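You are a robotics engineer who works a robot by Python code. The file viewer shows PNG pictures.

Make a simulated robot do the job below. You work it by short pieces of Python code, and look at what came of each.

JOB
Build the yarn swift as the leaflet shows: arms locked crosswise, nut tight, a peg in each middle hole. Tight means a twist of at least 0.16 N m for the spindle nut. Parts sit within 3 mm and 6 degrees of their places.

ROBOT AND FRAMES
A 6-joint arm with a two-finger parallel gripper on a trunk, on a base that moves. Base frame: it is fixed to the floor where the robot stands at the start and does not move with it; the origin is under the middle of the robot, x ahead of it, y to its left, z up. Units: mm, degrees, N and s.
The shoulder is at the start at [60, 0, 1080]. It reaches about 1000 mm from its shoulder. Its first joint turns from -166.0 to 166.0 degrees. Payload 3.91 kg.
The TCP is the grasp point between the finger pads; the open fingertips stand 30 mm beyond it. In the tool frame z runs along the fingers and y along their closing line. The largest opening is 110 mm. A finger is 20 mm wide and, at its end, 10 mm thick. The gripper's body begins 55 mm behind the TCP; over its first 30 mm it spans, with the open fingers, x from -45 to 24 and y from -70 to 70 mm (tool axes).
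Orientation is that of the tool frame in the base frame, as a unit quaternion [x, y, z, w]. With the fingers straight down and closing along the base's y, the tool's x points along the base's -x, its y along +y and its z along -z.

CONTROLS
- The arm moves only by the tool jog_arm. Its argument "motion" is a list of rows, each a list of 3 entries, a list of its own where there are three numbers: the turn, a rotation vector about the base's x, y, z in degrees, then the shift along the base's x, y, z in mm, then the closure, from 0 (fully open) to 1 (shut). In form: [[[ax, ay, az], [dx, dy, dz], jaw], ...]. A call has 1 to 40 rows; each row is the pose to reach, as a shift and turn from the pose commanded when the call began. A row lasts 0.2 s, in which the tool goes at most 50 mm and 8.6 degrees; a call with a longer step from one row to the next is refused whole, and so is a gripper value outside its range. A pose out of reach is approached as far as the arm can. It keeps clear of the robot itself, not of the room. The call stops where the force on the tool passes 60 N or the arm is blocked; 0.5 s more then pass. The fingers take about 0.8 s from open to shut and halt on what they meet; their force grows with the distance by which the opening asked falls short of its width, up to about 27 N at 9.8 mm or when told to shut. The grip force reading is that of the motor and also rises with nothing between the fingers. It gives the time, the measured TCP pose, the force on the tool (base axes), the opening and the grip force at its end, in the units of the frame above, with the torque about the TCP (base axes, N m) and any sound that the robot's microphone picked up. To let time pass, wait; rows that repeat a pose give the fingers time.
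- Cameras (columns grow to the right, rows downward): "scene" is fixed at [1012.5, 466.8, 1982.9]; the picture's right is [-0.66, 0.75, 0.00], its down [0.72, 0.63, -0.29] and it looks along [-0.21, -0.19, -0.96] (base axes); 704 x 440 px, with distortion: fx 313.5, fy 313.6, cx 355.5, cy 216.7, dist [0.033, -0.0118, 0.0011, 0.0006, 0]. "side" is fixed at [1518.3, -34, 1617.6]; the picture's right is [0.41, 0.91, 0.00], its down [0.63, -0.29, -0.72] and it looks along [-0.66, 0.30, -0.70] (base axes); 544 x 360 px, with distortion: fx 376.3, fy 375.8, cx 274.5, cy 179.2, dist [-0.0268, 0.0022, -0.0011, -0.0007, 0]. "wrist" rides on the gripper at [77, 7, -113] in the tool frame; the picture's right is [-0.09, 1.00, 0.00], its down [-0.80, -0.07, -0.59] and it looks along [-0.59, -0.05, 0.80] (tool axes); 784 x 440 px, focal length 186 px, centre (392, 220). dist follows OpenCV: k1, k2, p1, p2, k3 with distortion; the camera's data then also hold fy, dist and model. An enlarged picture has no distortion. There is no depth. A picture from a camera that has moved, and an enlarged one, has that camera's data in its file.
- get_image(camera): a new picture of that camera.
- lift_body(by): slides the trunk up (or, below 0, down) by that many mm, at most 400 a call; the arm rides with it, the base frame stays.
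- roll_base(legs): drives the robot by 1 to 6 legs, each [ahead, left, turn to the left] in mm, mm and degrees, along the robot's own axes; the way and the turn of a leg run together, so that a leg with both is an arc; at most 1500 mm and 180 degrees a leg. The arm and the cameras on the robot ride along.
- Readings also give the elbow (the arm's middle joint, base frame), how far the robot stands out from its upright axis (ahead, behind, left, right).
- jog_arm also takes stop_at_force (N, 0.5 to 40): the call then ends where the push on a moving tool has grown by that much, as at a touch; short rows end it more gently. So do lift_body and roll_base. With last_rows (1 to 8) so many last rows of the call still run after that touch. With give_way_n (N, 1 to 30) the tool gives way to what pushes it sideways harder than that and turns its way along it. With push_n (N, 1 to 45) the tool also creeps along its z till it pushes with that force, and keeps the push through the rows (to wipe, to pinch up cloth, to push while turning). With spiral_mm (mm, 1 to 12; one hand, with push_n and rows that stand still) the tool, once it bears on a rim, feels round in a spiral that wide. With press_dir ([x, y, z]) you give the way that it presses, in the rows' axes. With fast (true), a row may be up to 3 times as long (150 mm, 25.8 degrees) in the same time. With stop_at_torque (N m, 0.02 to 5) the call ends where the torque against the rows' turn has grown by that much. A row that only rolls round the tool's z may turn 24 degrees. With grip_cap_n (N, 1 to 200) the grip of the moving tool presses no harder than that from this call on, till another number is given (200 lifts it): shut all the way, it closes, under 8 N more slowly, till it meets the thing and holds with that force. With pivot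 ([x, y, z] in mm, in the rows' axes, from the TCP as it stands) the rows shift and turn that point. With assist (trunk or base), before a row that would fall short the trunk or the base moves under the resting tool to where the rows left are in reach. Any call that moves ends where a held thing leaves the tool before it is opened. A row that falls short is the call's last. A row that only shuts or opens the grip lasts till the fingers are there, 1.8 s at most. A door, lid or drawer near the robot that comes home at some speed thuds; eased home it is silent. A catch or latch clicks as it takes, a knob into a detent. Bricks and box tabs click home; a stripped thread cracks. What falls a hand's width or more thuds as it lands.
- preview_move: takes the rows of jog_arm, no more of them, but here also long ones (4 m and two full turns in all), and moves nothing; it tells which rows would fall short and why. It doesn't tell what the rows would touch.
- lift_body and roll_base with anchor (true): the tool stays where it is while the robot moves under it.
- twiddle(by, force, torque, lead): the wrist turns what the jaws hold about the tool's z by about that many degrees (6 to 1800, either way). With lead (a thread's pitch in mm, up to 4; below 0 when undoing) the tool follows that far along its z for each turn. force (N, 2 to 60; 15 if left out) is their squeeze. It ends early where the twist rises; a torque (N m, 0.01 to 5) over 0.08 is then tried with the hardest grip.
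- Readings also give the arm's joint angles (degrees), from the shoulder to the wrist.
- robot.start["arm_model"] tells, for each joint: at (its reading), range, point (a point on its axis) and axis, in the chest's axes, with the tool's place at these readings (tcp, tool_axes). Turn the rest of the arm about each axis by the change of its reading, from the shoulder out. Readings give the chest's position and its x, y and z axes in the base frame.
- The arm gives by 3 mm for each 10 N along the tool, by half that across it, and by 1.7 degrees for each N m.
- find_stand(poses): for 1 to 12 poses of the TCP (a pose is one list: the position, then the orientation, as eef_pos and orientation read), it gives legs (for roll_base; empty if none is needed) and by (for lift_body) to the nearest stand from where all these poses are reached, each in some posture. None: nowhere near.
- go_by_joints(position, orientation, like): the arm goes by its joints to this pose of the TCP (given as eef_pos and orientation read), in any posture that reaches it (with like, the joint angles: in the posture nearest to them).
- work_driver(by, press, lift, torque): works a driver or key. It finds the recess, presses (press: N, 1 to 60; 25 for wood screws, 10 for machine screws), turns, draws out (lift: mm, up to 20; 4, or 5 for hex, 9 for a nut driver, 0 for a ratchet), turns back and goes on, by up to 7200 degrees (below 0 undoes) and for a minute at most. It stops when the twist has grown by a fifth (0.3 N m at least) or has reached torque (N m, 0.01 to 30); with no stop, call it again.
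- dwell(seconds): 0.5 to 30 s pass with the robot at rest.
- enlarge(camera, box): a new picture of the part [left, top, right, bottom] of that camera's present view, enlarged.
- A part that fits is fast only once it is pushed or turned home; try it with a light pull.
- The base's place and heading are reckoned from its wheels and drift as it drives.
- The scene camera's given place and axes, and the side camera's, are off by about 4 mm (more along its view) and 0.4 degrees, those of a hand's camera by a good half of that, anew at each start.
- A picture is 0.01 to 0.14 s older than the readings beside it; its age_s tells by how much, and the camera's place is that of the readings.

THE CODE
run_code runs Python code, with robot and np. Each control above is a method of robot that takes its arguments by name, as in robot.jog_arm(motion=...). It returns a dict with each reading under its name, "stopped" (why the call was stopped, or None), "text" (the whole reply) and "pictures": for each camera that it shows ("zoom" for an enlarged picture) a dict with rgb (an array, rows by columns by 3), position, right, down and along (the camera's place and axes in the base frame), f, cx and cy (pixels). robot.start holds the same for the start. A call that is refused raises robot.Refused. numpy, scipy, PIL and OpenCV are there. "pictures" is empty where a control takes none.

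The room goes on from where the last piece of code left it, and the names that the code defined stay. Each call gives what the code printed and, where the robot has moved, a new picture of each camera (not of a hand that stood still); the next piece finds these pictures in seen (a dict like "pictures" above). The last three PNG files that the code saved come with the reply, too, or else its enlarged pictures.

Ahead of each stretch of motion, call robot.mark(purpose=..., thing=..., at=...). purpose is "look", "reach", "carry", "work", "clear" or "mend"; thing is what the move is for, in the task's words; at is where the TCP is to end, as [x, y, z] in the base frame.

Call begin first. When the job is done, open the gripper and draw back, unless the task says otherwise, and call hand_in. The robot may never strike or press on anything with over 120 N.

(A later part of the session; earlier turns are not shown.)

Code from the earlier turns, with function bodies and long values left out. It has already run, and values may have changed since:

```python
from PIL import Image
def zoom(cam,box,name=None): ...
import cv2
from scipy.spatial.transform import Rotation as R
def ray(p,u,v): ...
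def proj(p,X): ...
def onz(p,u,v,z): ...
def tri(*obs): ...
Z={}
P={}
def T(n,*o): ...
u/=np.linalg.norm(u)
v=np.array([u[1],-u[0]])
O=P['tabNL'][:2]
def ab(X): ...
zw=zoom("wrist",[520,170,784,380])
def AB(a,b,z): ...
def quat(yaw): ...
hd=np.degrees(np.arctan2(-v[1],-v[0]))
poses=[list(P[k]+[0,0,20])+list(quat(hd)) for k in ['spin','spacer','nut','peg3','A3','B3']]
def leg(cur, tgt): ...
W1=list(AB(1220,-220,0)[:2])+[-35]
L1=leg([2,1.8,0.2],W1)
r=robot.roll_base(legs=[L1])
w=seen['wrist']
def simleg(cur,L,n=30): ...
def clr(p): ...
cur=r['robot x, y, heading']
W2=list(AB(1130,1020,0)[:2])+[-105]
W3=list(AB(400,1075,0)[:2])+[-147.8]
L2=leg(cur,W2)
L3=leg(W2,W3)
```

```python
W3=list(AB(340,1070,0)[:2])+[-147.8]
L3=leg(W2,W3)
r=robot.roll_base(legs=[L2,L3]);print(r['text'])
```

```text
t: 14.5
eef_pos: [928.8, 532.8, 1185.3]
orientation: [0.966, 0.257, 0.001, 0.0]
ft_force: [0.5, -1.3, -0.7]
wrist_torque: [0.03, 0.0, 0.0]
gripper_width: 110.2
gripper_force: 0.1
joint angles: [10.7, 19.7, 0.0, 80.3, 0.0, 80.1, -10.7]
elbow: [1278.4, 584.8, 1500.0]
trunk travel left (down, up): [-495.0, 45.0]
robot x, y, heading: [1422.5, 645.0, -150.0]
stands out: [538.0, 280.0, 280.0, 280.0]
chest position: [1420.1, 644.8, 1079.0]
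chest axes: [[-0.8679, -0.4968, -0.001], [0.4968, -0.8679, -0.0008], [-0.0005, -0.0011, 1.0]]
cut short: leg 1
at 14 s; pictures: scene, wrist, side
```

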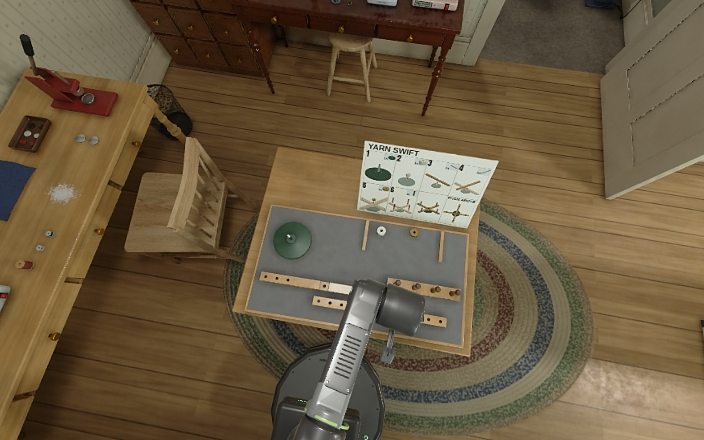

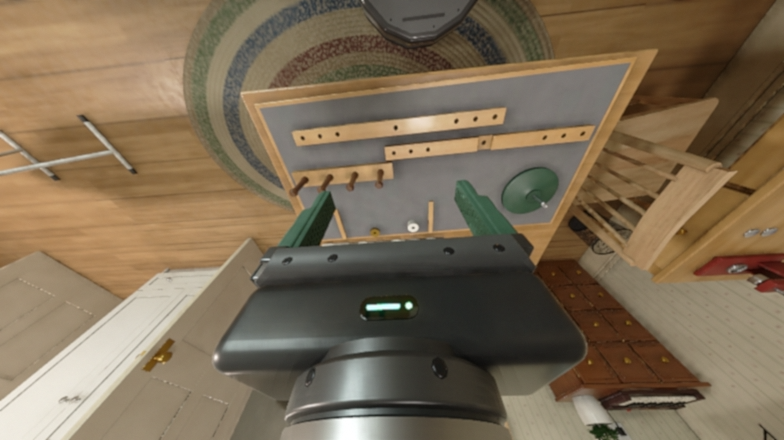

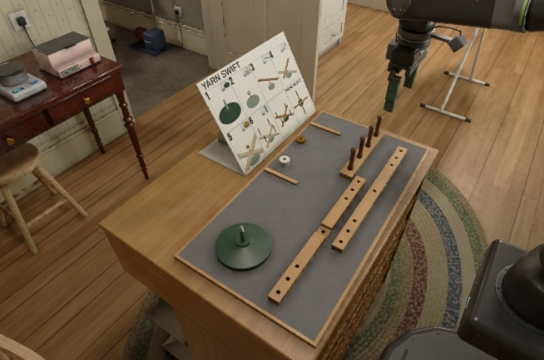

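```python
print({k:v_ for k,v_ in r.items() if k not in('pictures','text')})
print(ab(np.array(r['robot x, y, heading'])))
Z['w1a']=zoom("wrist",[280,95,450,190],"a.png")
Z['w1b']=zoom("wrist",[440,100,620,220],"b.png")
Z['w1c']=zoom("wrist",[340,175,470,248],"c.png")
```

```text
{'stopped': None, 't': 14.5, 'eef_pos': [928.8, 532.8, 1185.3], 'orientation': [0.966, 0.257, 0.001, 0.0], 'ft_force': [0.5, -1.3, -0.7], 'wrist_torque': [0.03, 0.0, 0.0], 'gripper_width': 110.2, 'gripper_force': 0.1, 'joint angles': [10.7, 19.7, 0.0, 80.3, 0.0, 80.1, -10.7], 'elbow': [1278.4, 584.8, 1500.0], 'trunk travel left (down, up)': [-495.0, 45.0], 'robot x, y, heading': [1422.5, 645.0, -150.0], 'stands out': [538.0, 280.0, 280.0, 280.0], 'chest position': [1420.1, 644.8, 1079.0], 'chest axes': [[-0.8679, -0.4968, -0.001], [0.4968, -0.8679, -0.0008], [-0.0005, -0.0011, 1.0]], 'cut short': 'leg 1'}
[ 348.7 1026.3 -150. ]
at 14 s; pictures: a.png, b.png, c.png
```

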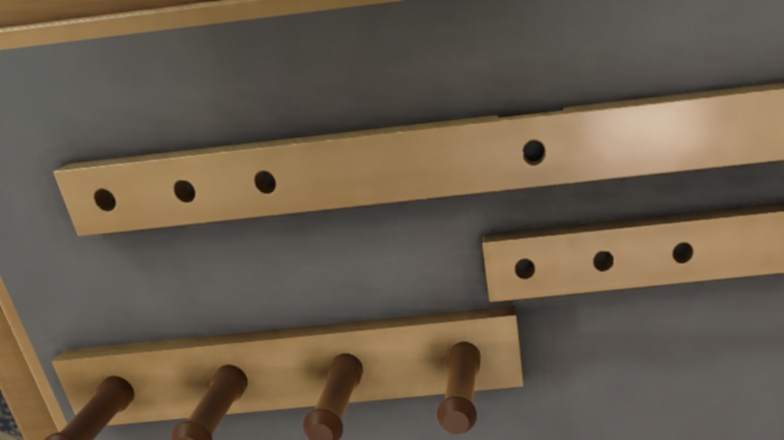

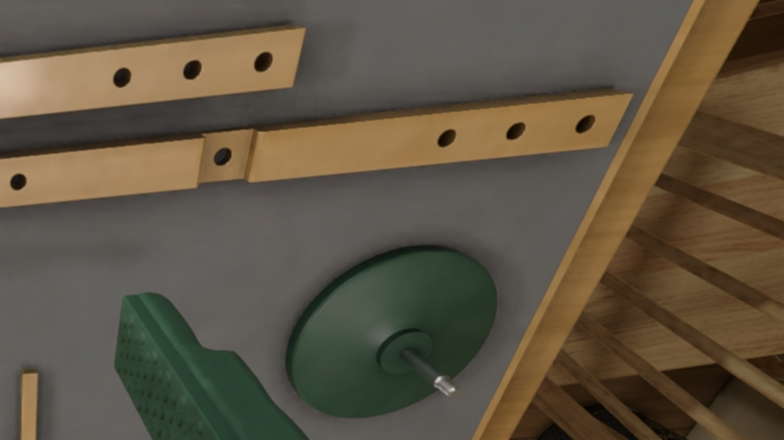

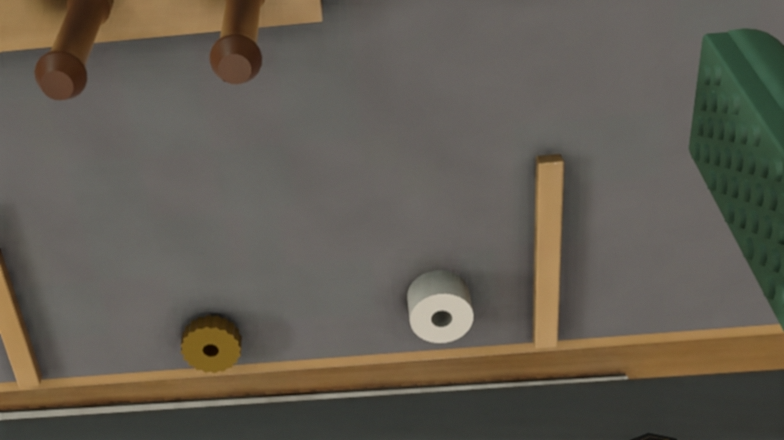

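```python
from scipy.optimize import least_squares
obs1={'B6':('w1a',105,199.5),'B5':('w1a',184.5,191),'B4':('w1a',265,182),'B3':('w1a',534,152),'A6':('w1a',525,269),'A5':('w1a',603.5,260.7),'A4':('w1a',682.5,252.5),
'B2':('w1b',122,77.5),'B1':('w1b',192.3,69.7),'B0':('w1b',263.3,62),'A3':('w1b',222.7,156.5),'A2':('w1b',446.7,138),'A1':('w1b',515.7,131),'A0':('w1b',585,124),'spin':('w1b',451,390.5),
'spacer':('w1c',441.5,318.5),'nut':('w1c',210.7,350.3),'peg0':('w1c',235,68),'peg1':('w1c',58.5,85)}
def f(x):
    Rm=R.from_rotvec(np.radians(x[3:]));c=P['A3']
    return np.concatenate([proj(Z[k],Rm.apply(P[n]-c)+c+x[:3])-[a,b] for n,(k,a,b) in obs1.items()])
s=least_squares(f,np.zeros(6));np.set_printoptions(precision=2);print(s.x,s.fun.reshape(-1,2).T)
Rm=R.from_rotvec(np.radians(s.x[3:]));c=P['A3']
Q={n:Rm.apply(P[n]-c)+c+s.x[:3] for n in P}
for n in Q: print(n,Q[n])
me=np.array(r['robot x, y, heading'][:2]+[830.])
print('true robot',ab(Rm.inv().apply(me-c-s.x[:3])+c))
```

```text
[-35.72  -5.63  -5.47  -0.2   -0.55  -1.8 ] [[-0.55 -0.46 -0.51 -0.8  -0.54 -0.52 -0.06 -0.94 -0.99 -1.26 -0.48 -1.11 -1.26 -1.35  5.09  1.53  1.95  0.6   1.18]
 [-1.19 -1.35 -1.07 -0.2  -1.05 -0.2  -0.33 -0.32 -0.15 -0.2   0.08  0.55  0.69  0.44  3.04 -0.72 -1.48  2.31  0.87]]
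spin [936.65 121.59 918.43]
spacer [703.25 354.83 854.48]
nut [629.93 451.65 848.  ]
peg0 [823.27 513.17 930.83]
peg1 [790.62 568.72 930.37]
peg2 [757.51 625.09 929.28]
peg3 [724.85 681.59 928.94]
A0 [1093.16  141.08  851.52]
A1 [1072.8   175.63  851.73]
A2 [1052.5   210.25  851.59]
A3 [986.71 322.57 842.39]
B0 [1037.48  341.88  851.05]
B1 [1017.23  376.34  851.  ]
B2 [996.89 410.91 850.65]
B4 [865.03 635.55 850.59]
B5 [844.81 670.03 850.53]
B6 [824.54 704.56 850.4 ]
rack0 [821.79 477.58 849.78]
rack1 [855.72 498.29 849.55]
rack2 [726.1  718.05 846.99]
Acorner0 [1090.78  116.4   851.18]
Acorner1 [1115.94  131.84  850.83]
tabNL [ 688.15 -193.7   825.54]
tabFR [845.56 853.89 813.75]
leafTL [ 560.09  154.3  1088.  ]
leafTR [ 355.51  520.36 1086.56]
leafBL [690.7  228.76 828.27]
leafBR [484.11 594.9  824.41]
trayNL [886.23 -41.69 833.01]
trayFL [1225.36  163.66  829.31]
trayFR [844.09 816.82 834.77]
trayNR [492.27 611.58 820.01]
A4 [920.84 434.92 851.21]
A5 [900.42 469.47 851.27]
A6 [880.32 504.12 851.1 ]
B3 [930.96 523.22 851.16]
true robot [ 351.44 1057.92  832.47]
at 14 s; pictures: none, as the robot has not moved
```

```python
r=robot.roll_base(legs=[[72,0,0]]);print(r['text'])
Z['w2a']=zoom("wrist",[280,65,450,160],"a.png")
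Z['w2b']=zoom("wrist",[440,70,630,200],"b.png")
Z['w2c']=zoom("wrist",[340,150,470,223],"c.png")
```

```text
t: 15.8
eef_pos: [866.7, 495.9, 1184.9]
orientation: [0.966, 0.257, 0.001, 0.0]
ft_force: [0.0, -0.4, -0.8]
wrist_torque: [0.0, 0.01, 0.02]
gripper_width: 110.2
gripper_force: 0.0
joint angles: [10.7, 19.7, 0.0, 80.3, 0.0, 80.1, -10.7]
elbow: [1215.1, 547.7, 1501.8]
trunk travel left (down, up): [-495.0, 45.0]
robot x, y, heading: [1360.8, 608.9, -150.1]
stands out: [538.0, 280.0, 280.0, 280.0]
chest position: [1358.1, 610.6, 1079.3]
chest axes: [[-0.8679, -0.4968, -0.001], [0.4968, -0.8679, 0.0003], [-0.001, -0.0002, 1.0]]
at 16 s; pictures: scene, wrist, side, a.png, b.png, c.png
```

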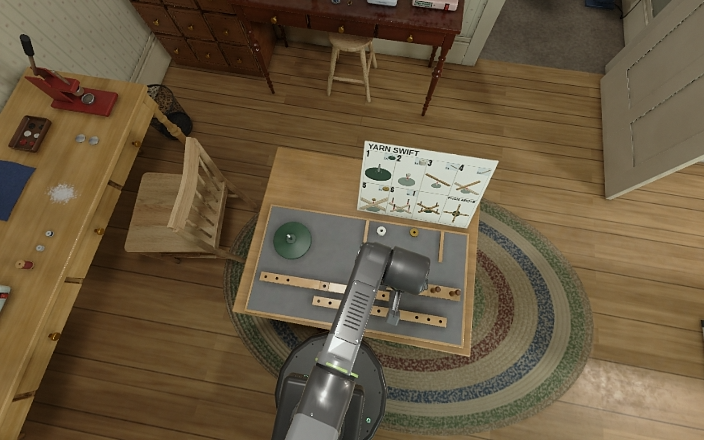

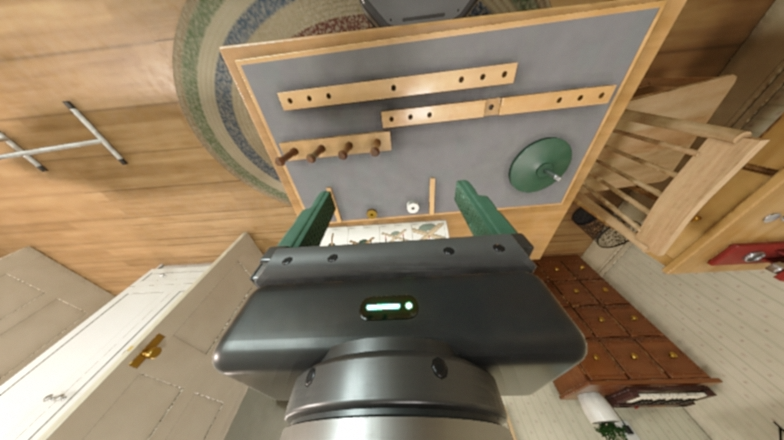

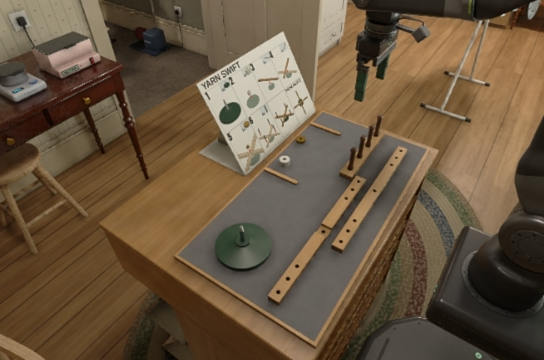

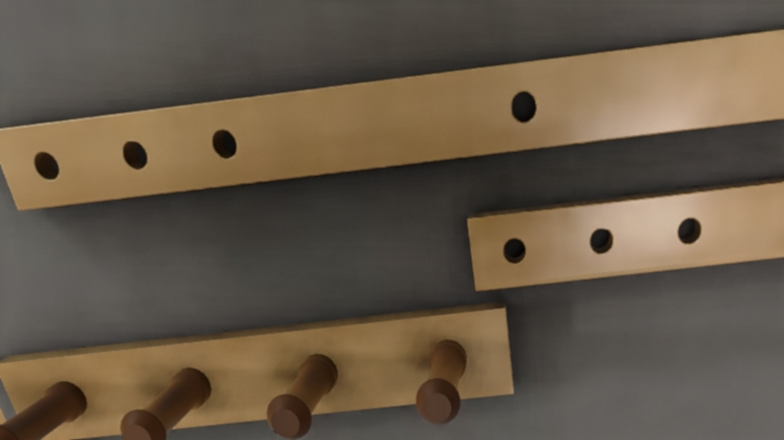

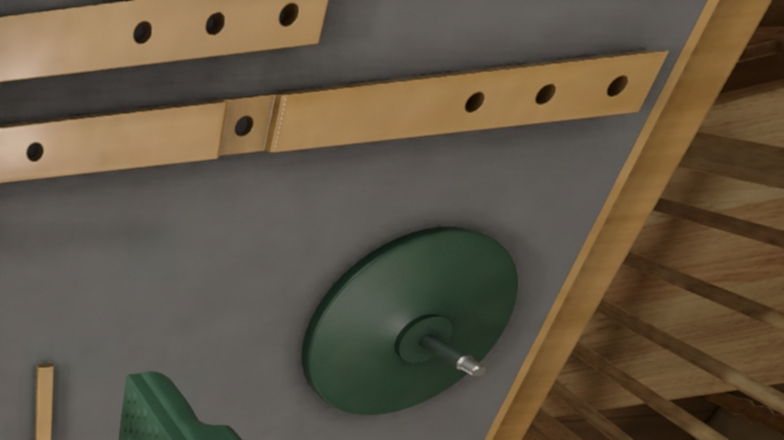

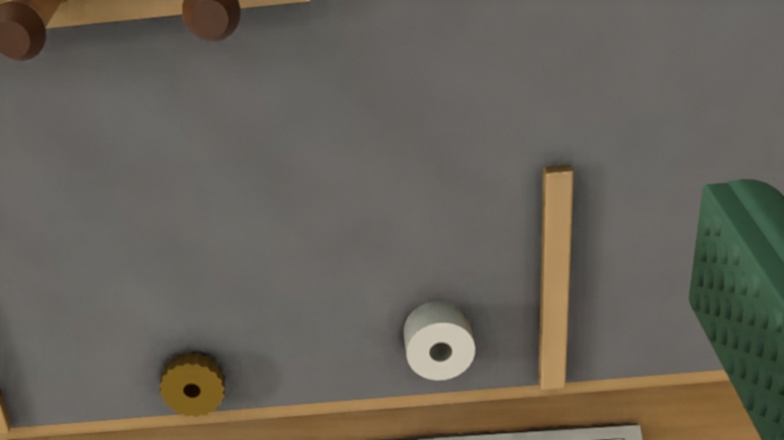

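```python
from scipy.ndimage import map_coordinates, gaussian_filter
def projN(p,X):
    d=np.asarray(X,float)-p['position']; w=d@p['along']
    return np.stack([p['f']*(d@p['right'])/w+p['cx'],p['f']*(d@p['down'])/w+p['cy']],-1)
def samp(p,X,sig=0.7):
    uv=projN(p,X); im=p['rgb'].astype(float)
    return np.stack([map_coordinates(gaussian_filter(im[...,c],sig),[uv[...,1],uv[...,0]],order=1,mode='nearest') for c in range(3)],-1)
def fitc(p,c,rad,win=1.5,sign=0,ang=None,it=3,fixr=False):
    c=np.array(c,float);th=np.radians(np.arange(0,360,5) if ang is None else ang)
    e=np.stack([np.cos(th),np.sin(th),0*th],-1);r0=rad
    for k in range(it):
        rr=rad+np.linspace(-win,win,61)
        I=samp(p,c+e[:,None,:]*rr[None,:,None])
        g=np.gradient(I,axis=1); g=np.linalg.norm(g,axis=2) if sign==0 else sign*g.sum(2)
        g=gaussian_filter(g,(0,1.5));j=g.argmax(1)
        pts=(c+e*rr[j][:,None])[:,:2]
        s=least_squares(lambda x:np.linalg.norm(pts-x[:2],axis=1)-(r0 if fixr else x[2]),[c[0],c[1],rad],loss='cauchy',f_scale=0.15)
        c[:2]=s.x[:2];rad=r0 if fixr else s.x[2];win=max(win*0.7,0.7)
    return c,rad,float(np.median(abs(s.fun)))
obs={'w1':obs1,
'w2':{'B6':('w2a',46.5,165.5),'B5':('w2a',135,155),'B4':('w2a',224,143.5),'B3':('w2a',523.5,106.7),'A6':('w2a',514.5,250.5),'A5':('w2a',601.3,240.7),'A4':('w2a',689.3,230.5),
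'B2':('w2b',142.5,32),'B1':('w2b',215,23.3),'B0':('w2b',288.7,14.5),'A3':('w2b',243.7,125.7),'A2':('w2b',474.5,102),'A1':('w2b',545.5,94),'A0':('w2b',617.3,86),'spin':('w2b',480.5,371),
'spacer':('w2c',440.5,351.5),'nut':('w2c',191.5,390.5),'peg0':('w2a',437,407),'peg1':('w2a',286,421)},
'scene':{'spin':('sb',290,181),'spacer':('sn',206.3,164.5),'nut':('sn',495.3,178.5),'peg0':('sp',123,148),'peg1':('sp',287,174),'peg2':('sp',454,201),'peg3':('sp',622,229),
'A0':('sa1',76.3,150.7),'A1':('sa1',153.5,163),'A2':('sa1',231.2,175.6),'A3':('sa1',487,218),'B0':('sa1',446.7,323),'B1':('sa1',526.3,336.2),'B2':('sa1',606.5,349.3),
'B4':('sa2',447,304),'B5':('sa2',525.6,317),'B6':('sa2',604.6,330),'A4':('sa2',72,134),'A5':('sa2',148.5,146.5),'A6':('sa2',225,159.3),'B3':('sa2',193,262.5)},
'side':{'spin':('db',259.5,68.5),'spacer':('dn',176,232.5),'nut':('dn',272.7,110.8),'peg0':('dp',175,194),'peg1':('dp',223,135),'peg2':('dp',268,80),'peg3':('dp',311,28),
'A0':('da1',122.5,310),'A1':('da1',156.7,262.3),'A2':('da1',189.2,217.5),'A3':('da1',282.5,95),'B0':('da1',345.3,130),'B1':('da1',370.3,92),'B2':('da1',394.2,56),
'B4':('dp',368.5,281),'B5':('dp',393,244),'B6':('dp',416.5,208.5),'A4':('da2',178.5,226.5),'A5':('da2',202.5,192.5),'A6':('da2',226,160.5),'B3':('da2',288.3,196.5)}}
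rads={}
for g in obs:
    for n,(k,a,b) in list(obs[g].items()):
        z=(Q if g[0]=='w' else P)[n][2]
        c0=onz(Z[k],a,b,z)
        if n[0] in 'AB': c,rad,e=fitc(Z[k],c0,5.5,sign=1)
        elif n=='spacer': c,rad,e=fitc(Z[k],c0,5.5,sign=1)
        elif n=='nut': c,rad,e=fitc(Z[k],c0,4.3,sign=1)
        else: continue
        uv=proj(Z[k],c); print(g,n,uv-[a,b],round(rad,2),round(e,2))
        obs[g][n]=(k,*uv)
```

```text
w1 B6 [-0.56  0.1 ] 5.02 0.07
w1 B5 [-0.43 -0.21] 5.01 0.07
w1 B4 [-0.34 -0.26] 5.0 0.08
w1 B3 [-0.52  0.2 ] 5.37 0.07
w1 A6 [-0.6 -0.5] 5.04 0.06
w1 A5 [-0.72 -0.18] 5.02 0.08
w1 A4 [-0.02 -0.11] 5.02 0.07
w1 B2 [-0.26 -0.38] 4.98 0.09
w1 B1 [-0.43 -0.28] 4.94 0.12
w1 B0 [-0.38 -0.47] 4.98 0.07
w1 A3 [-0.42 -0.44] 5.24 0.14
w1 A2 [-0.26 -0.14] 4.97 0.16
w1 A1 [-0.22 -0.23] 4.92 0.16
w1 A0 [-0.05 -0.29] 4.99 0.12
w1 spacer [-0.28 -0.09] 5.14 0.06
w1 nut [-0.4  -0.29] 4.05 0.1
w2 B6 [-0.32 -0.06] 5.05 0.06
w2 B5 [-0.46 -0.22] 5.06 0.06
w2 B4 [0.02 0.12] 5.05 0.07
w2 B3 [-0.31 -0.12] 5.25 0.06
w2 A6 [-0.48 -0.06] 5.04 0.07
w2 A5 [-0.27  0.01] 5.14 0.08
w2 A4 [-0.28  0.1 ] 5.21 0.05
w2 B2 [-0.38  0.14] 5.03 0.09
w2 B1 [-0.41  0.13] 5.0 0.1
w2 B0 [-0.4  -0.27] 5.03 0.09
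w2 A3 [-0.29 -0.2 ] 5.37 0.1
w2 A2 [-0.34 -0.24] 4.95 0.13
w2 A1 [-0.47 -0.13] 4.96 0.11
w2 A0 [-0.4  -0.31] 4.97 0.13
w2 spacer [-0.23  0.03] 5.19 0.07
w2 nut [-0.14 -0.22] 4.07 0.09
scene spacer [-0.24 -0.31] 5.39 0.03
scene nut [-0.17 -0.11] 4.32 0.04
scene A0 [-0.33 -0.24] 5.27 0.05
scene A1 [-0.31  0.06] 5.25 0.07
scene A2 [-0.29 -0.03] 5.27 0.05
scene A3 [-0.18  0.1 ] 5.65 0.05
scene B0 [-0.37  0.02] 5.3 0.07
scene B1 [-0.15 -0.06] 5.26 0.08
scene B2 [-0.31  0.06] 5.25 0.06
scene B4 [-0.39 -0.06] 5.23 0.04
scene B5 [-0.24 -0.13] 5.23 0.07
scene B6 [-0.3 -0.1] 5.24 0.05
scene A4 [-0.17 -0.08] 5.28 0.06
scene A5 [-0.33 -0.27] 5.25 0.09
scene A6 [-0.38 -0.51] 5.28 0.06
scene B3 [-0.44 -0.26] 5.5 0.08
side spacer [-0.26 -0.15] 5.31 0.09
side nut [-0.42 -0.37] 4.23 0.09
side A0 [-0.55 -0.43] 5.2 0.07
side A1 [-0.45 -0.18] 5.15 0.1
side A2 [-0.45 -0.24] 5.14 0.09
side A3 [-0.42 -0.31] 5.41 0.14
side B0 [-0.64 -0.46] 5.06 0.13
side B1 [-0.5  -0.54] 5.08 0.08
side B2 [-0.33 -0.79] 5.06 0.16
side B4 [-0.51 -0.44] 5.12 0.14
side B5 [-0.48 -0.38] 5.09 0.16
side B6 [-0.34 -0.36] 5.11 0.1
side A4 [-0.51 -0.52] 5.11 0.1
side A5 [-0.16 -0.17] 5.0 0.14
side A6 [-0.37 -0.21] 5.01 0.13
side B3 [-0.22 -0.12] 5.33 0.2
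at 16 s; pictures: none, as the robot has not moved
```

```python
C0=np.array([900,400,850.])
WC=np.array([77,7,-113.])
def toolR(p):
    # tool axes from the camera axes, via the start picture
    Cw=np.stack([p['right'],p['down'],p['along']],1)
    return Cw@CT.T
w0=robot.start['pictures']['wrist']
Rt0=R.from_quat(robot.start['orientation']).as_matrix()
CT=Rt0.T@np.stack([w0['right'],w0['down'],w0['along']],1)
WC0=Rt0.T@(w0['position']-np.array(robot.start['eef_pos']));print(WC0,CT)
def moved(p,Rm,t,c):
    q=dict(p); q['position']=Rm@(p['position']-c)+c+t
    for a in('right','down','along'): q[a]=Rm@p[a]
    return q
def rv(x): return R.from_rotvec(np.radians(x)).as_matrix()
def corr(p,g,par):
    if g in('scene','side'):
        q=moved(p,rv(par[g][3:]),par[g][:3],p['position'])
        return moved(q,rv([0,0,par['drift'][2]]),np.r_[par['drift'][:2],0],C0)
    Rt=toolR(p)
    q=moved(p,rv(Rt@par['mount'][3:]),Rt@par['mount'][:3],p['position'])
    if g in par: q=moved(q,rv(par[g][3:]),par[g][:3],p['position']-Rt@WC0)
    return q
PAR={'scene':np.zeros(6),'side':np.zeros(6),'drift':np.array([-35,-5,-1.8]),'mount':np.zeros(6)}
PT={n:Q[n].copy() for n in obs['scene']}
level=[[n for n in PT if n[0] in 'AB' and n!='A3'],['peg0','peg1','peg2','peg3']]
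extra=[]
def BA(show=True):
    global PAR,PT
    for g in obs:
        if g not in PAR: PAR[g]=np.zeros(6)
    keys=list(PAR);names=list(PT)
    def unpack(x):
        par={};i=0
        for k in keys: par[k]=x[i:i+len(PAR[k])];i+=len(PAR[k])
        return par,{n:x[i+3*j:i+3*j+3] for j,n in enumerate(names)}
    def res(x,det=False):
        par,pt=unpack(x);o=[];D={}
        for g in obs:
            cache={}
            for n,(k,a,b) in obs[g].items():
                if k not in cache: cache[k]=corr(Z[k],g,par)
                q=cache[k];e=(projN(q,pt[n])-[a,b])*np.linalg.norm(pt[n]-q['position'])/q['f']
                D[g,n]=e;o.append(e/(0.35 if n[:3] in('peg','spi') and g in('w1','w2','scene','side') else 0.15))
        for k in keys:
            if k in('scene','side'): o.append(par[k]/[4,4,5,.4,.4,.4])
            elif k=='mount': o.append(par[k]/[2,2,2,.22,.22,.22])
            elif k=='w1': o.append(par[k]/[3,3,.4,.06,.06,.3])
            elif k!='drift': o.append(par[k]/[.4,.4,.4,.06,.06,.06])
        for L in level:
            z=np.array([pt[n][2] for n in L]);o.append((z-z.mean())/0.2)
        for fn in extra: o.append(np.atleast_1d(fn(par,pt)))
        return D if det else np.concatenate(o)
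    x0=np.concatenate([PAR[k] for k in keys]+[PT[n] for n in names])
    s=least_squares(res,x0,loss='soft_l1',f_scale=2)
    PAR,PT=unpack(s.x)
    sd=unpack(np.sqrt(np.diag(np.linalg.inv(s.jac.T@s.jac))))
    if show:
        print('cost',s.cost,len(s.fun)-len(x0))
        for k in keys: print(k,PAR[k],sd[0][k] if k=='mount' else '')
        for n in names: print(n,PT[n],sd[1][n])
        print({k:e for k,e in res(s.x,True).items() if np.abs(e).max()>0.45})
BA()
```

```text
[  75.6     8.03 -112.58] [[-0.09 -0.8  -0.59]
 [ 1.   -0.07 -0.05]
 [ 0.   -0.59  0.8 ]]
cost 36.60885711394218 111
scene [-2.4  -0.92 -1.14 -0.06 -0.29 -0.39] 
side [ 2.4   0.92 -7.21 -0.09 -0.03  0.07] 
drift [-35.78   1.26  -1.61] 
mount [ 0.01  0.01 -1.16  0.12  0.05 -0.  ] [2.   2.   2.01 0.06 0.13 0.22]
w1 [ 1.03  0.38 -0.16  0.04  0.04 -0.05] 
w2 [-0.02 -0.01  0.21 -0.03 -0.04  0.  ] 
spin [937.23 122.36 915.9 ] [2.72 3.14 3.54]
spacer [701.98 356.41 853.41] [2.74 2.51 3.85]
nut [627.98 453.8  847.34] [2.94 2.48 3.9 ]
peg0 [823.4  514.92 929.42] [2.3  2.15 3.44]
peg1 [790.55 570.9  929.39] [2.37 2.2  3.44]
peg2 [757.38 627.26 929.28] [2.49 2.31 3.44]
peg3 [724.52 684.   929.27] [2.63 2.46 3.44]
A0 [1094.23  141.83  850.8 ] [2.84 3.12 3.82]
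A1 [1073.89  176.4   850.8 ] [2.73 2.97 3.82]
A2 [1053.53  211.05  850.79] [2.64 2.82 3.82]
A3 [987.41 323.64 841.62] [2.4  2.42 3.86]
B0 [1038.4   342.64  850.77] [2.41 2.4  3.81]
B1 [1017.99  377.27  850.74] [2.35 2.3  3.81]
B2 [997.68 411.93 850.79] [2.3  2.23 3.81]
B4 [865.11 637.18 850.8 ] [2.33 2.25 3.81]
B5 [844.69 671.84 850.78] [2.39 2.33 3.82]
B6 [824.36 706.51 850.81] [2.46 2.43 3.82]
A4 [921.17 436.11 850.85] [2.27 2.18 3.81]
A5 [900.73 470.8  850.81] [2.27 2.14 3.81]
A6 [880.4  505.45 850.77] [2.27 2.13 3.81]
B3 [931.4  524.5  850.83] [2.24 2.12 3.81]
{('w1', 'spin'): array([3.08, 1.09]), ('w2', 'spin'): array([-1.38, -0.59]), ('w2', 'peg1'): array([0.11, 0.48])}
at 16 s; pictures: none, as the robot has not moved
```

```python
del obs['w1']['spin']
def Rdown(yaw): return R.from_euler('z',yaw,degrees=True)*R.from_quat([0,1,0,0])
cmd={'p':np.array(r['eef_pos']),'R':R.from_quat(r['orientation']),'jaw':0.0}
LOG=[]
def jw(width): return float(np.clip(1-width/110,0,1))
def plan(wps,vmax=42,wmax=8,ease=True,minrows=1):
    """wps: list of (pos, Rot or None, jaw or None); smooth path through them"""
    ps=[cmd['p']];Rs=[cmd['R']];js=[cmd['jaw']]
    for p,Rr,j in wps:
        ps.append(np.array(p,float));Rs.append(Rs[-1] if Rr is None else Rr);js.append(js[-1] if j is None else j)
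    L=[max(np.linalg.norm(ps[i+1]-ps[i])/vmax,np.degrees((Rs[i+1]*Rs[i].inv()).magnitude())/wmax,1e-6) for i in range(len(wps))]
    cum=np.r_[0,np.cumsum(L)];tot=cum[-1]
    n=max(int(np.ceil(tot+(1.5 if ease else 0))),minrows)
    wgt=np.ones(n)
    if ease and n>=3: wgt[0]=0.5;wgt[-1]=0.35; wgt[-2]=0.75
    while tot*wgt.max()/wgt.sum()>1.02: wgt=np.insert(wgt,1,1.)
    ss=np.cumsum(wgt)/wgt.sum()*tot;rows=[]
    for s_ in ss:
        i=min(np.searchsorted(cum,s_-1e-9)-1,len(L)-1);t=min((s_-cum[i])/L[i],1)
        p=ps[i]+t*(ps[i+1]-ps[i]);Rr=R.from_rotvec(t*(Rs[i+1]*Rs[i].inv()).as_rotvec())*Rs[i]
        rows.append([np.degrees((Rr*cmd['R'].inv()).as_rotvec()).tolist(),(p-cmd['p']).tolist(),float(js[i]+t*(js[i+1]-js[i]))])
    return rows,ps[-1],Rs[-1],js[-1]
def brief(r):
    print({k:r[k] for k in r if k not in('pictures','text','elbow','stands out','chest position','chest axes','robot x, y, heading','trunk travel left (down, up)')})
def run(rows,pe,Re,je,**kw):
    global r
    r=robot.jog_arm(motion=rows,**kw);brief(r)
    if r['stopped'] or kw.get('push_n'):
        cmd.update(p=np.array(r['eef_pos']),R=Re,jaw=je)
    else: cmd.update(p=pe,R=Re,jaw=je)
    print('  cmd',cmd['p'],'meas-cmd',np.array(r['eef_pos'])-cmd['p'],'rot',np.degrees((R.from_quat(r['orientation'])*cmd['R'].inv()).as_rotvec()))
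    LOG.append((dict(cmd),r));return r
def go(wps,vmax=42,wmax=8,ease=True,minrows=1,**kw): return run(*plan(wps,vmax,wmax,ease,minrows),**kw)
def mark(pu,th,at): robot.mark(purpose=pu,thing=th,at=[float(x) for x in at])
def wz(X,half=65,name=None,cam='wrist'):
    p=robot.get_image(camera=cam)['pictures'][cam];uv=proj(p,X);H,Wd=p['rgb'].shape[:2]
    hw=half;hh=half*H/Wd
    x=min(max(uv[0],hw),Wd-hw);y=min(max(uv[1],hh),H-hh)
    return zoom(cam,[int(x-hw),int(y-hh),int(x+hw),int(y+hh)],name)
U=(PT['B6']-PT['B0'])[:2];U/=np.linalg.norm(U);V=np.array([U[1],-U[0]]);HD=np.degrees(np.arctan2(-V[1],-V[0]));print(HD)
U3=np.r_[U,0];V3=np.r_[V,0]
print(R.from_quat(r['orientation']).inv().apply(seen['wrist']['position']-np.array(r['eef_pos'])))
sp=PT['spacer']
mark("reach","spacer",[sp[0],sp[1],869])
go([([sp[0]+12,sp[1]+10,990],Rdown(HD),jw(52)),([sp[0],sp[1],925],None,None)])
Z['w3a']=wz(sp,name='a.png')
Z['w3b']=wz(PT['nut'],name='b.png')
Z['w3c']=zoom('wrist',[310,160,480,255],'c.png')
```

```text
-149.53432434409842
[  77.82    6.01 -112.05]
{'stopped': None, 't': 19.0, 'eef_pos': [703.8, 356.1, 926.9], 'orientation': [0.964, 0.265, -0.001, 0.001], 'ft_force': [0.7, 0.2, -0.8], 'wrist_torque': [0.01, -0.02, 0.02], 'gripper_width': 52.1, 'gripper_force': 0.2, 'joint angles': [3.7, 58.9, 0.0, 58.9, 0.0, 61.9, -4.6], "joints allow a turn about the tool's z of": [170.0, -160.0]}
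  cmd [701.98 356.41 925.  ] meas-cmd [ 1.82 -0.31  1.9 ] rot [-0.14  0.08  0.28]
at 19 s; pictures: scene, wrist, side, a.png, b.png, c.png
```

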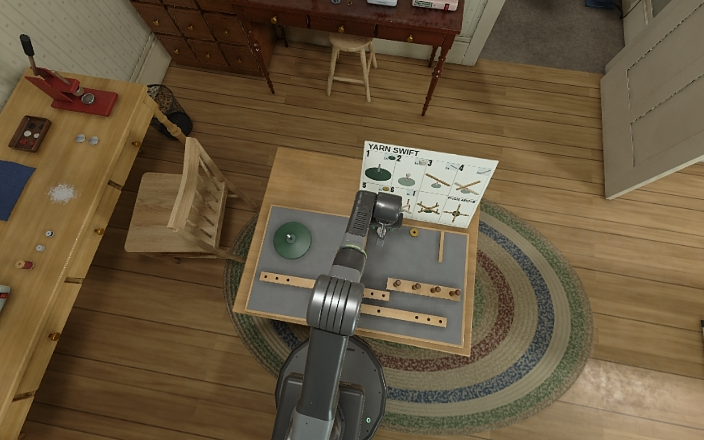

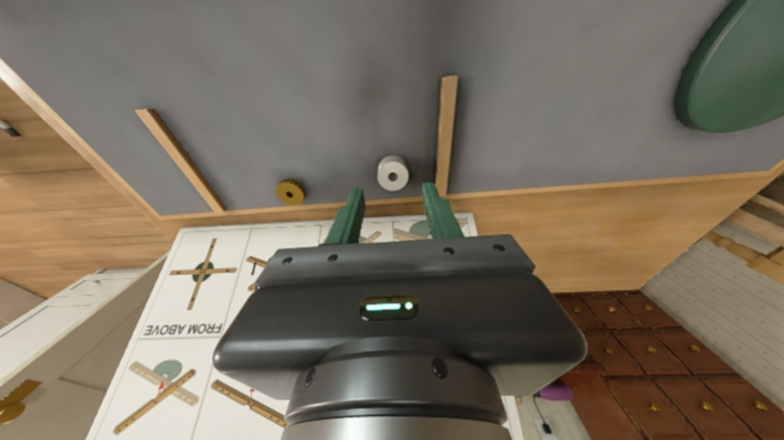

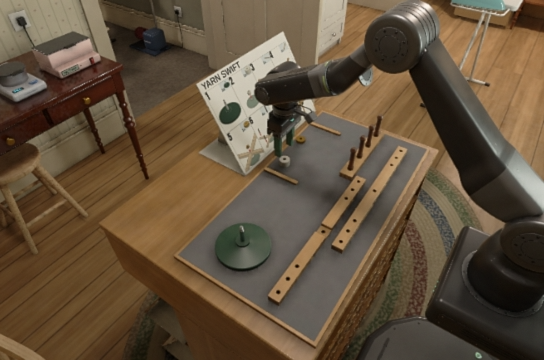

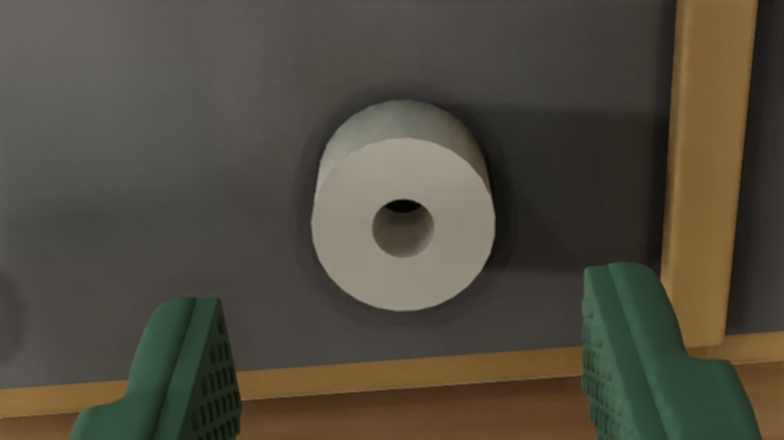

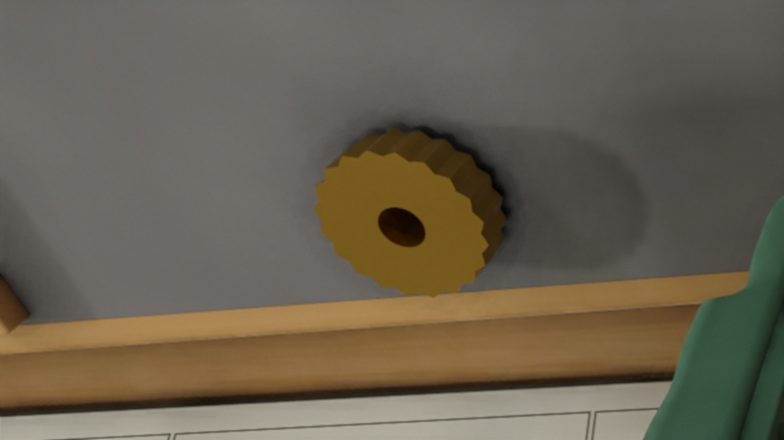

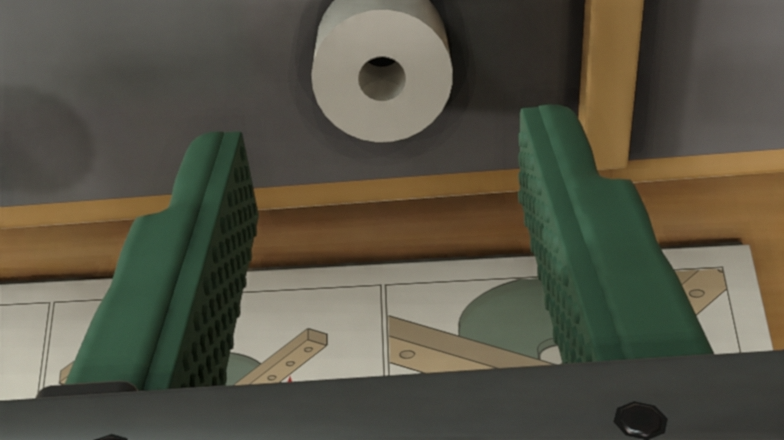

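```python
print([ (k,Z[k]['position']) for k in ('w1a','w1c','w2a','w3a','w3b')],w0['position'],w['position'],seen['wrist']['position'])
WC0=np.array([77,7,-113.])
print('tcp by cam',Z['w3a']['position']-toolR(Z['w3a'])@WC0, r['eef_pos'],cmd['p'])
def toolcam(p,mount=None):
    m=PAR['mount'] if mount is None else mount
    C=rv(m[3:])@CT
    return dict(position=WC0+m[:3],right=C[:,0],down=C[:,1],along=C[:,2],f=p['f'],cx=p['cx'],cy=p['cy'])
def crop(p,c,h=40,k=8):
    return np.array(Image.fromarray(p['rgb']).crop((c[0]-h,c[1]-h,c[0]+h,c[1]+h)).resize((2*h*k//2,2*h*k//2),Image.BICUBIC))
p=Z['w3a']
for uv in [(219,298),(242,405),(584,268),(582,372)]: print(onz(toolcam(p),*uv,30))
p=Z['w1c']
for uv in [(704,35),(689,149)]: print(onz(toolcam(p),*uv,30))
Z['f3']=zoom('wrist',[340,170,450,232],'a.png')
for n,k,r0 in (('spacer','w3a',5.5),('nut','w3b',4.3)):
    q=corr(Z[k],'x',PAR)
    c0=onz(q,403,228,PT[n][2])
    print(n,fitc(q,c0,r0,sign=1),fitc(q,c0,16,win=2))
```

```text
[('w1a', array([ 999.2,  563.4, 1297.6])), ('w1c', array([ 999.2,  563.4, 1297.6])), ('w2a', array([ 937. ,  529.3, 1297.1])), ('w3a', array([ 774.2,  390.4, 1038.9])), ('w3b', array([ 774.2,  390.4, 1038.9]))] [ 408.1 -139.2 1297.6] [ 147.4  362.7 1297.5] [ 774.2  390.4 1038.9]
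tcp by cam [704.04 356.75 926.23] [703.8, 356.1, 926.9] [701.98 356.41 925.  ]
[  6.82 -25.08  30.  ]
[-11.17 -24.87  30.  ]
[ 6.98 26.51 30.  ]
[-9.82 26.39 30.  ]
[ 6.94 54.61 30.  ]
[-11.23  54.54  30.  ]
spacer (array([701.07, 354.5 , 853.41]), np.float64(5.480288399030032), 0.023611723215794633) (array([701.08, 354.47, 853.41]), np.float64(16.23060101164881), 0.03640801477977007)
nut (array([626.41, 452.91, 847.34]), np.float64(4.359806801116099), 0.024087822868341213) (array([626.36, 452.68, 847.34]), np.float64(15.728719833570164), 0.29432542559409924)
at 19 s; pictures: a.png
```

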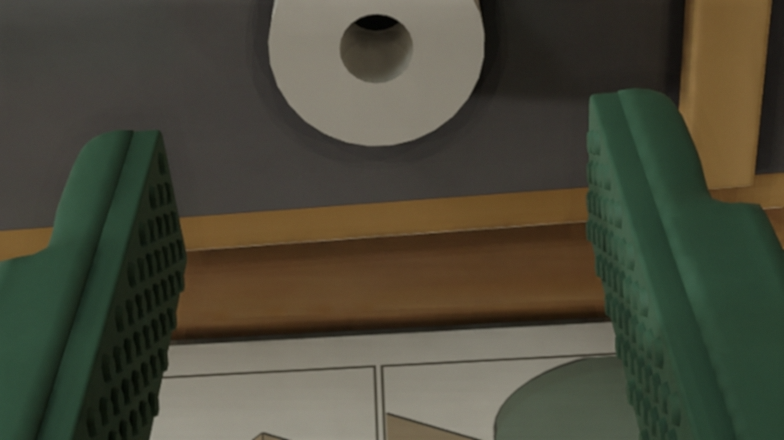

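```python
def addc(g,n,k,uv,r0,sign=1,**kw):
    q=corr(Z[k],g,PAR);c0=onz(q,*uv,PT[n][2]) if uv is not None else PT[n]
    c,rad,e=fitc(q,c0,r0,sign=sign,**kw);obs.setdefault(g,{})[n]=(k,*projN(q,c));print(g,n,c,round(rad,2),round(e,3));return c,rad
addc('w3','spacer','w3a',(403,228),5.5);addc('w3','nut','w3b',(402,227),4.3)
FO=[('f3',159.5,130,1,-1,52.1),('f3',186,262,-1,-1,52.1),('f3',590,96,1,1,52.1),('f3',588,222,-1,1,52.1),('w1c',704,35,1,1,110.2),('w1c',689,149,-1,1,110.2),('w2c',704,186,1,1,110.2),('w2c',689,300,-1,1,110.2)]
PAR['fing']=np.array([9.,0.3,30.])
def fres(par,pt):
    hw,dl,zt=par['fing'];o=[(hw-9.5)/1.5,dl/0.7,(zt-30)/0.7]
    for k,a,b,sx,sy,wd in FO:
        q=toolcam(Z[k],par['mount']);X=np.array([sx*hw,sy*(wd/2+dl),zt])
        o+=list((projN(q,X)-[a,b])*160/q['f']/(0.3 if sx>0 else 0.6))
    return np.array(o)
extra=[fres]
import inspect
def BA(show=True,only=None):
    global PAR,PT
    for g in obs:
        if g not in PAR: PAR[g]=np.zeros(6)
    keys=list(PAR);names=list(PT)
    def unpack(x):
        par={};i=0
        for k in keys: par[k]=x[i:i+len(PAR[k])];i+=len(PAR[k])
        return par,{n:x[i+3*j:i+3*j+3] for j,n in enumerate(names)}
    def res(x,det=False):
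        par,pt=unpack(x);o=[];D={}
        for g in obs:
            q0=None
            for n,(k,a,b) in obs[g].items():
                if q0 is None: q0=corr(Z[k],g,par)
                q=dict(q0,f=Z[k]['f'],cx=Z[k]['cx'],cy=Z[k]['cy']);e=(projN(q,pt[n])-[a,b])*np.linalg.norm(pt[n]-q['position'])/q['f']
                D[g,n]=e;o.append(e/(0.35 if n[:3] in('peg','spi') and g in('w1','w2','scene','side') else 0.15))
        for k in keys:
            if k in('scene','side'): o.append(par[k]/[4,4,5,.4,.4,.4])
            elif k=='mount': o.append(par[k]/[2,2,2,.22,.22,.22])
            elif k=='w1': o.append(par[k]/[3,3,.4,.06,.06,.3])
            elif k not in('drift','fing'): o.append(par[k]/[.35,.35,.35,.05,.05,.05])
        for L in level:
            z=np.array([pt[n][2] for n in L]);o.append((z-z.mean())/0.2)
        for fn in extra: o.append(np.atleast_1d(fn(par,pt)))
        return D if det else np.concatenate(o)
    x0=np.concatenate([PAR[k] for k in keys]+[PT[n] for n in names])
    s=least_squares(res,x0,loss='soft_l1',f_scale=2,x_scale='jac',max_nfev=25)
    PAR,PT=unpack(s.x)
    sd=unpack(np.sqrt(np.diag(np.linalg.pinv(s.jac.T@s.jac))))
    if show:
        print('cost',s.cost,len(s.fun)-len(x0))
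        for k in keys: print(k,PAR[k],sd[0][k] if k=='mount' else '')
        for n in names:
            if only is None or n in only: print(n,PT[n],sd[1][n])
        print({k:e for k,e in res(s.x,True).items() if np.abs(e).max()>0.45})
BA(only=['spin','spacer','nut','A3','B3','peg0']);print(fres(PAR,PT))
q=corr(Z['w3a'],'w3',PAR);print(fitc(q,PT['spacer'],16))
def draw(q,circles,name):
    im=cv2.resize(q['rgb'],None,fx=2,fy=2,interpolation=cv2.INTER_CUBIC)
    th=np.radians(np.arange(0,360,6))
    for c,rad in circles:
        for uv in projN(q,np.array(c)+rad*np.stack([np.cos(th),np.sin(th),0*th],-1)): cv2.circle(im,(int(round(2*uv[0]+.5)),int(round(2*uv[1]+.5))),1,(255,0,0),-1)
    Image.fromarray(im).save(name)
draw(q,[(PT['spacer'],16),(PT['spacer']-[0,0,20],16),(PT['spacer']-[0,0,20],5.4)],'a.png')
q=corr(Z['w3b'],'w3',PAR);draw(q,[(PT['nut'],16),(PT['nut']-[0,0,12],16)],'b.png')
```

```text
w3 spacer [701.07 354.5  853.41] 5.48 0.024
w3 nut [626.41 452.91 847.34] 4.36 0.024
cost 21.18145120601021 129
scene [-1.24 -1.06 -0.27 -0.19 -0.11 -0.34] 
side [ 1.24  1.05 -5.42 -0.2   0.1   0.12] 
drift [-31.4    5.22  -1.49] 
mount [ 3.97 -0.7  -3.29  0.1  -0.14 -0.16] [0.77 0.27 1.38 0.06 0.08 0.12]
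w1 [ 0.53 -0.03 -0.18  0.06  0.03 -0.04] 
w2 [-0.06 -0.32  0.42 -0.04 -0.    0.01] 
fing [ 9.23  0.06 30.21] 
w3 [ 0.05  0.32 -0.21  0.   -0.    0.01] 
spin [940.45 124.56 920.74] [0.92 0.98 1.65]
spacer [704.58 357.4  857.61] [0.81 0.63 1.67]
nut [630.42 454.4  851.59] [0.91 0.67 1.66]
peg0 [825.57 516.12 932.96] [0.79 0.57 1.62]
A3 [989.52 325.58 845.16] [0.73 0.76 1.69]
B3 [933.08 525.85 854.26] [0.77 0.62 1.68]
{('w2', 'peg1'): array([0.13, 0.54]), ('side', 'peg0'): array([0.03, 0.47])}
[-0.18  0.08  0.3   0.02 -0.42 -0.22 -1.2  -1.12  0.04 -0.51  1.08  0.5   0.24  0.25  0.01  0.5   0.1   0.25 -0.06]
(array([704.58, 357.27, 857.61]), np.float64(16.066276113883998), 0.028900226982283783)
at 19 s; pictures: a.png, b.png
```

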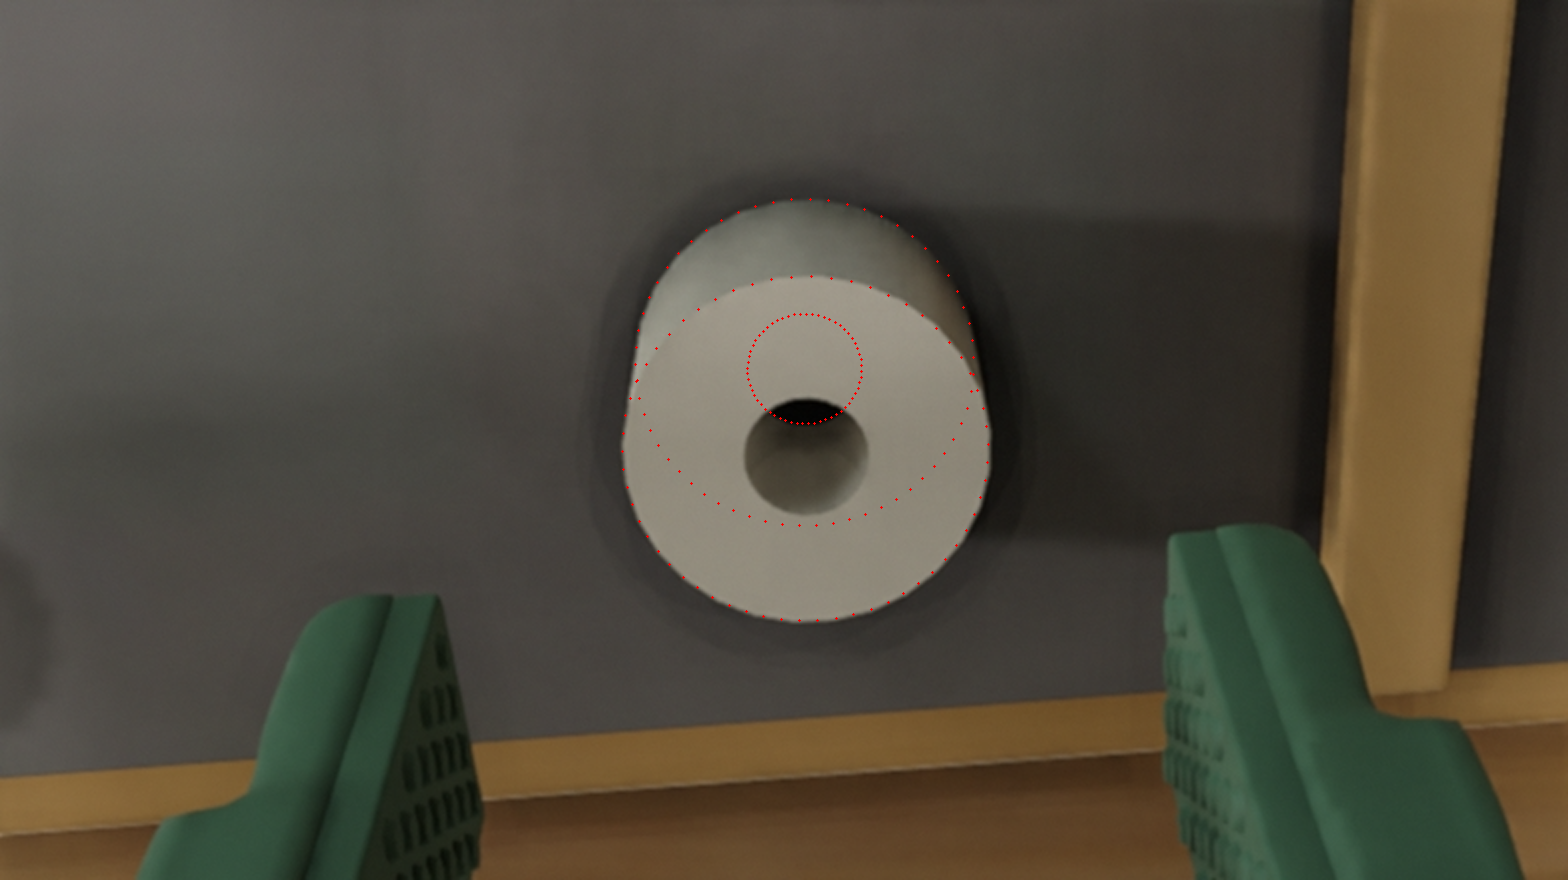

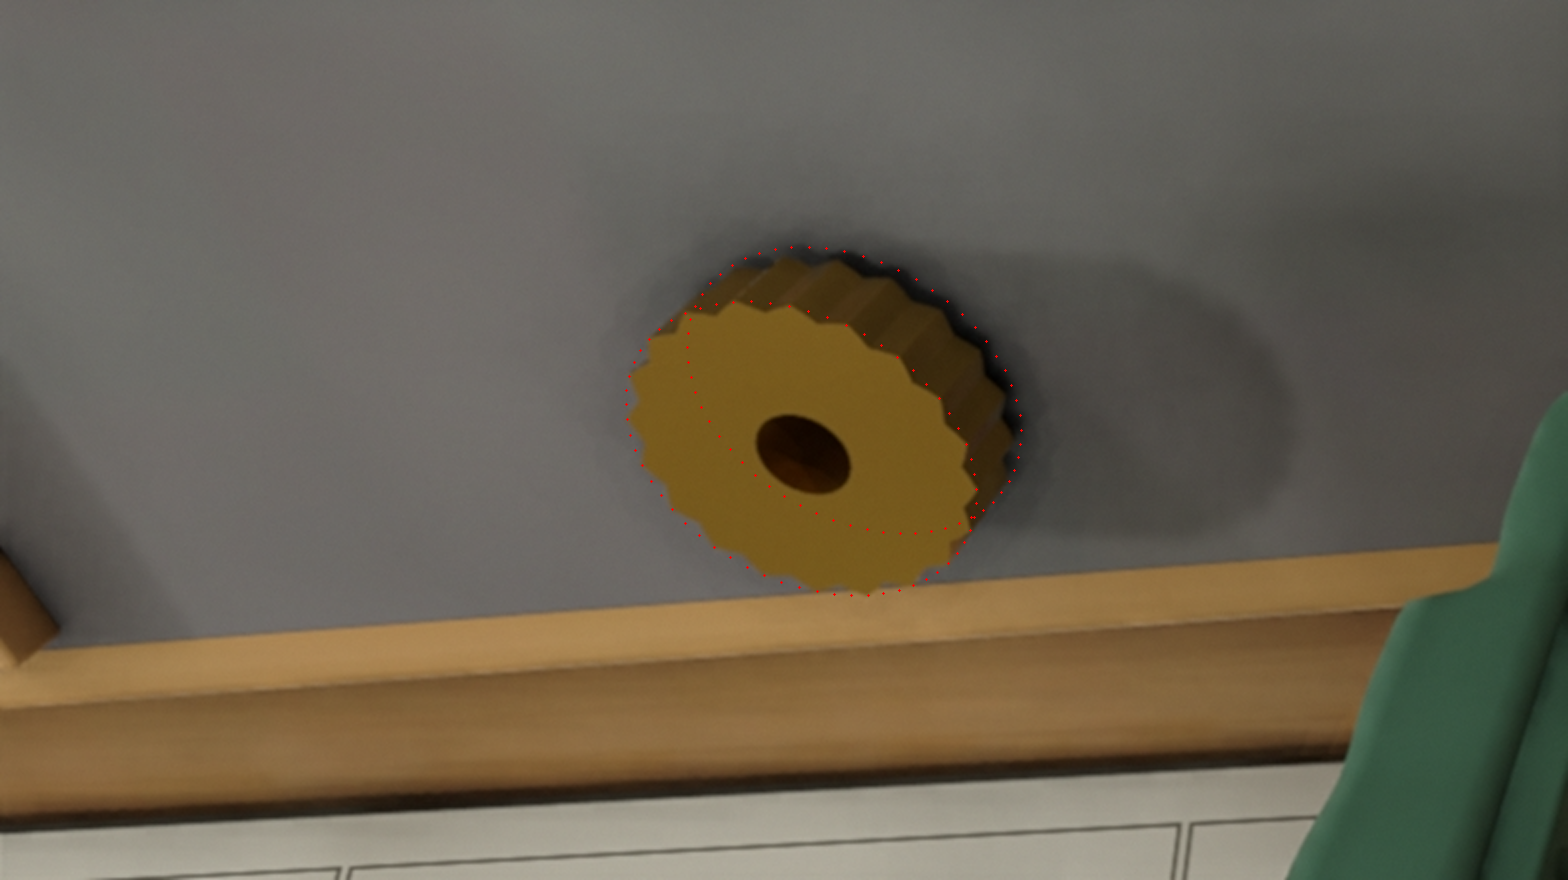

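```python
def tcp():
    p=robot.get_image(camera='wrist')['pictures']['wrist'];Rt=toolR(p)
    return p['position']-Rt@WC0,R.from_matrix(Rt)
def sync():
    t,Rr=tcp();cmd['p']=t;print('tcp',t,'tilt',np.degrees((Rr*cmd['R'].inv()).as_rotvec()));return t
sync()
sp=PT['spacer']
rows,pe,Re,je=plan([([sp[0],sp[1],872.5],None,jw(46))],vmax=25)
rows+= [[rows[-1][0],rows[-1][1],1.0]]
run(rows,pe,Re,1.0)
t,Rt=tcp();print(t)
Z['w4']=zoom('wrist',[330,160,460,233],'a.png')
```

```text
tcp [704.04 356.75 926.23] tilt [-0.23  0.16  0.15]
{'stopped': None, 't': 21.4, 'eef_pos': [704.8, 357.7, 871.9], 'orientation': [0.964, 0.265, 0.001, 0.001], 'ft_force': [0.9, -0.3, 4.7], 'wrist_torque': [0.01, -0.03, 0.0], 'gripper_width': 28.6, 'gripper_force': 26.6, 'joint angles': [3.7, 63.7, 0.0, 59.0, 0.1, 57.2, -4.7], "joints allow a turn about the tool's z of": [170.0, -160.0]}
  cmd [704.58 357.4  872.5 ] meas-cmd [ 0.22  0.3  -0.6 ] rot [-0.08 -0.14  0.28]
[704.36 356.99 872.11]
at 21 s; pictures: scene, wrist, side, a.png
```

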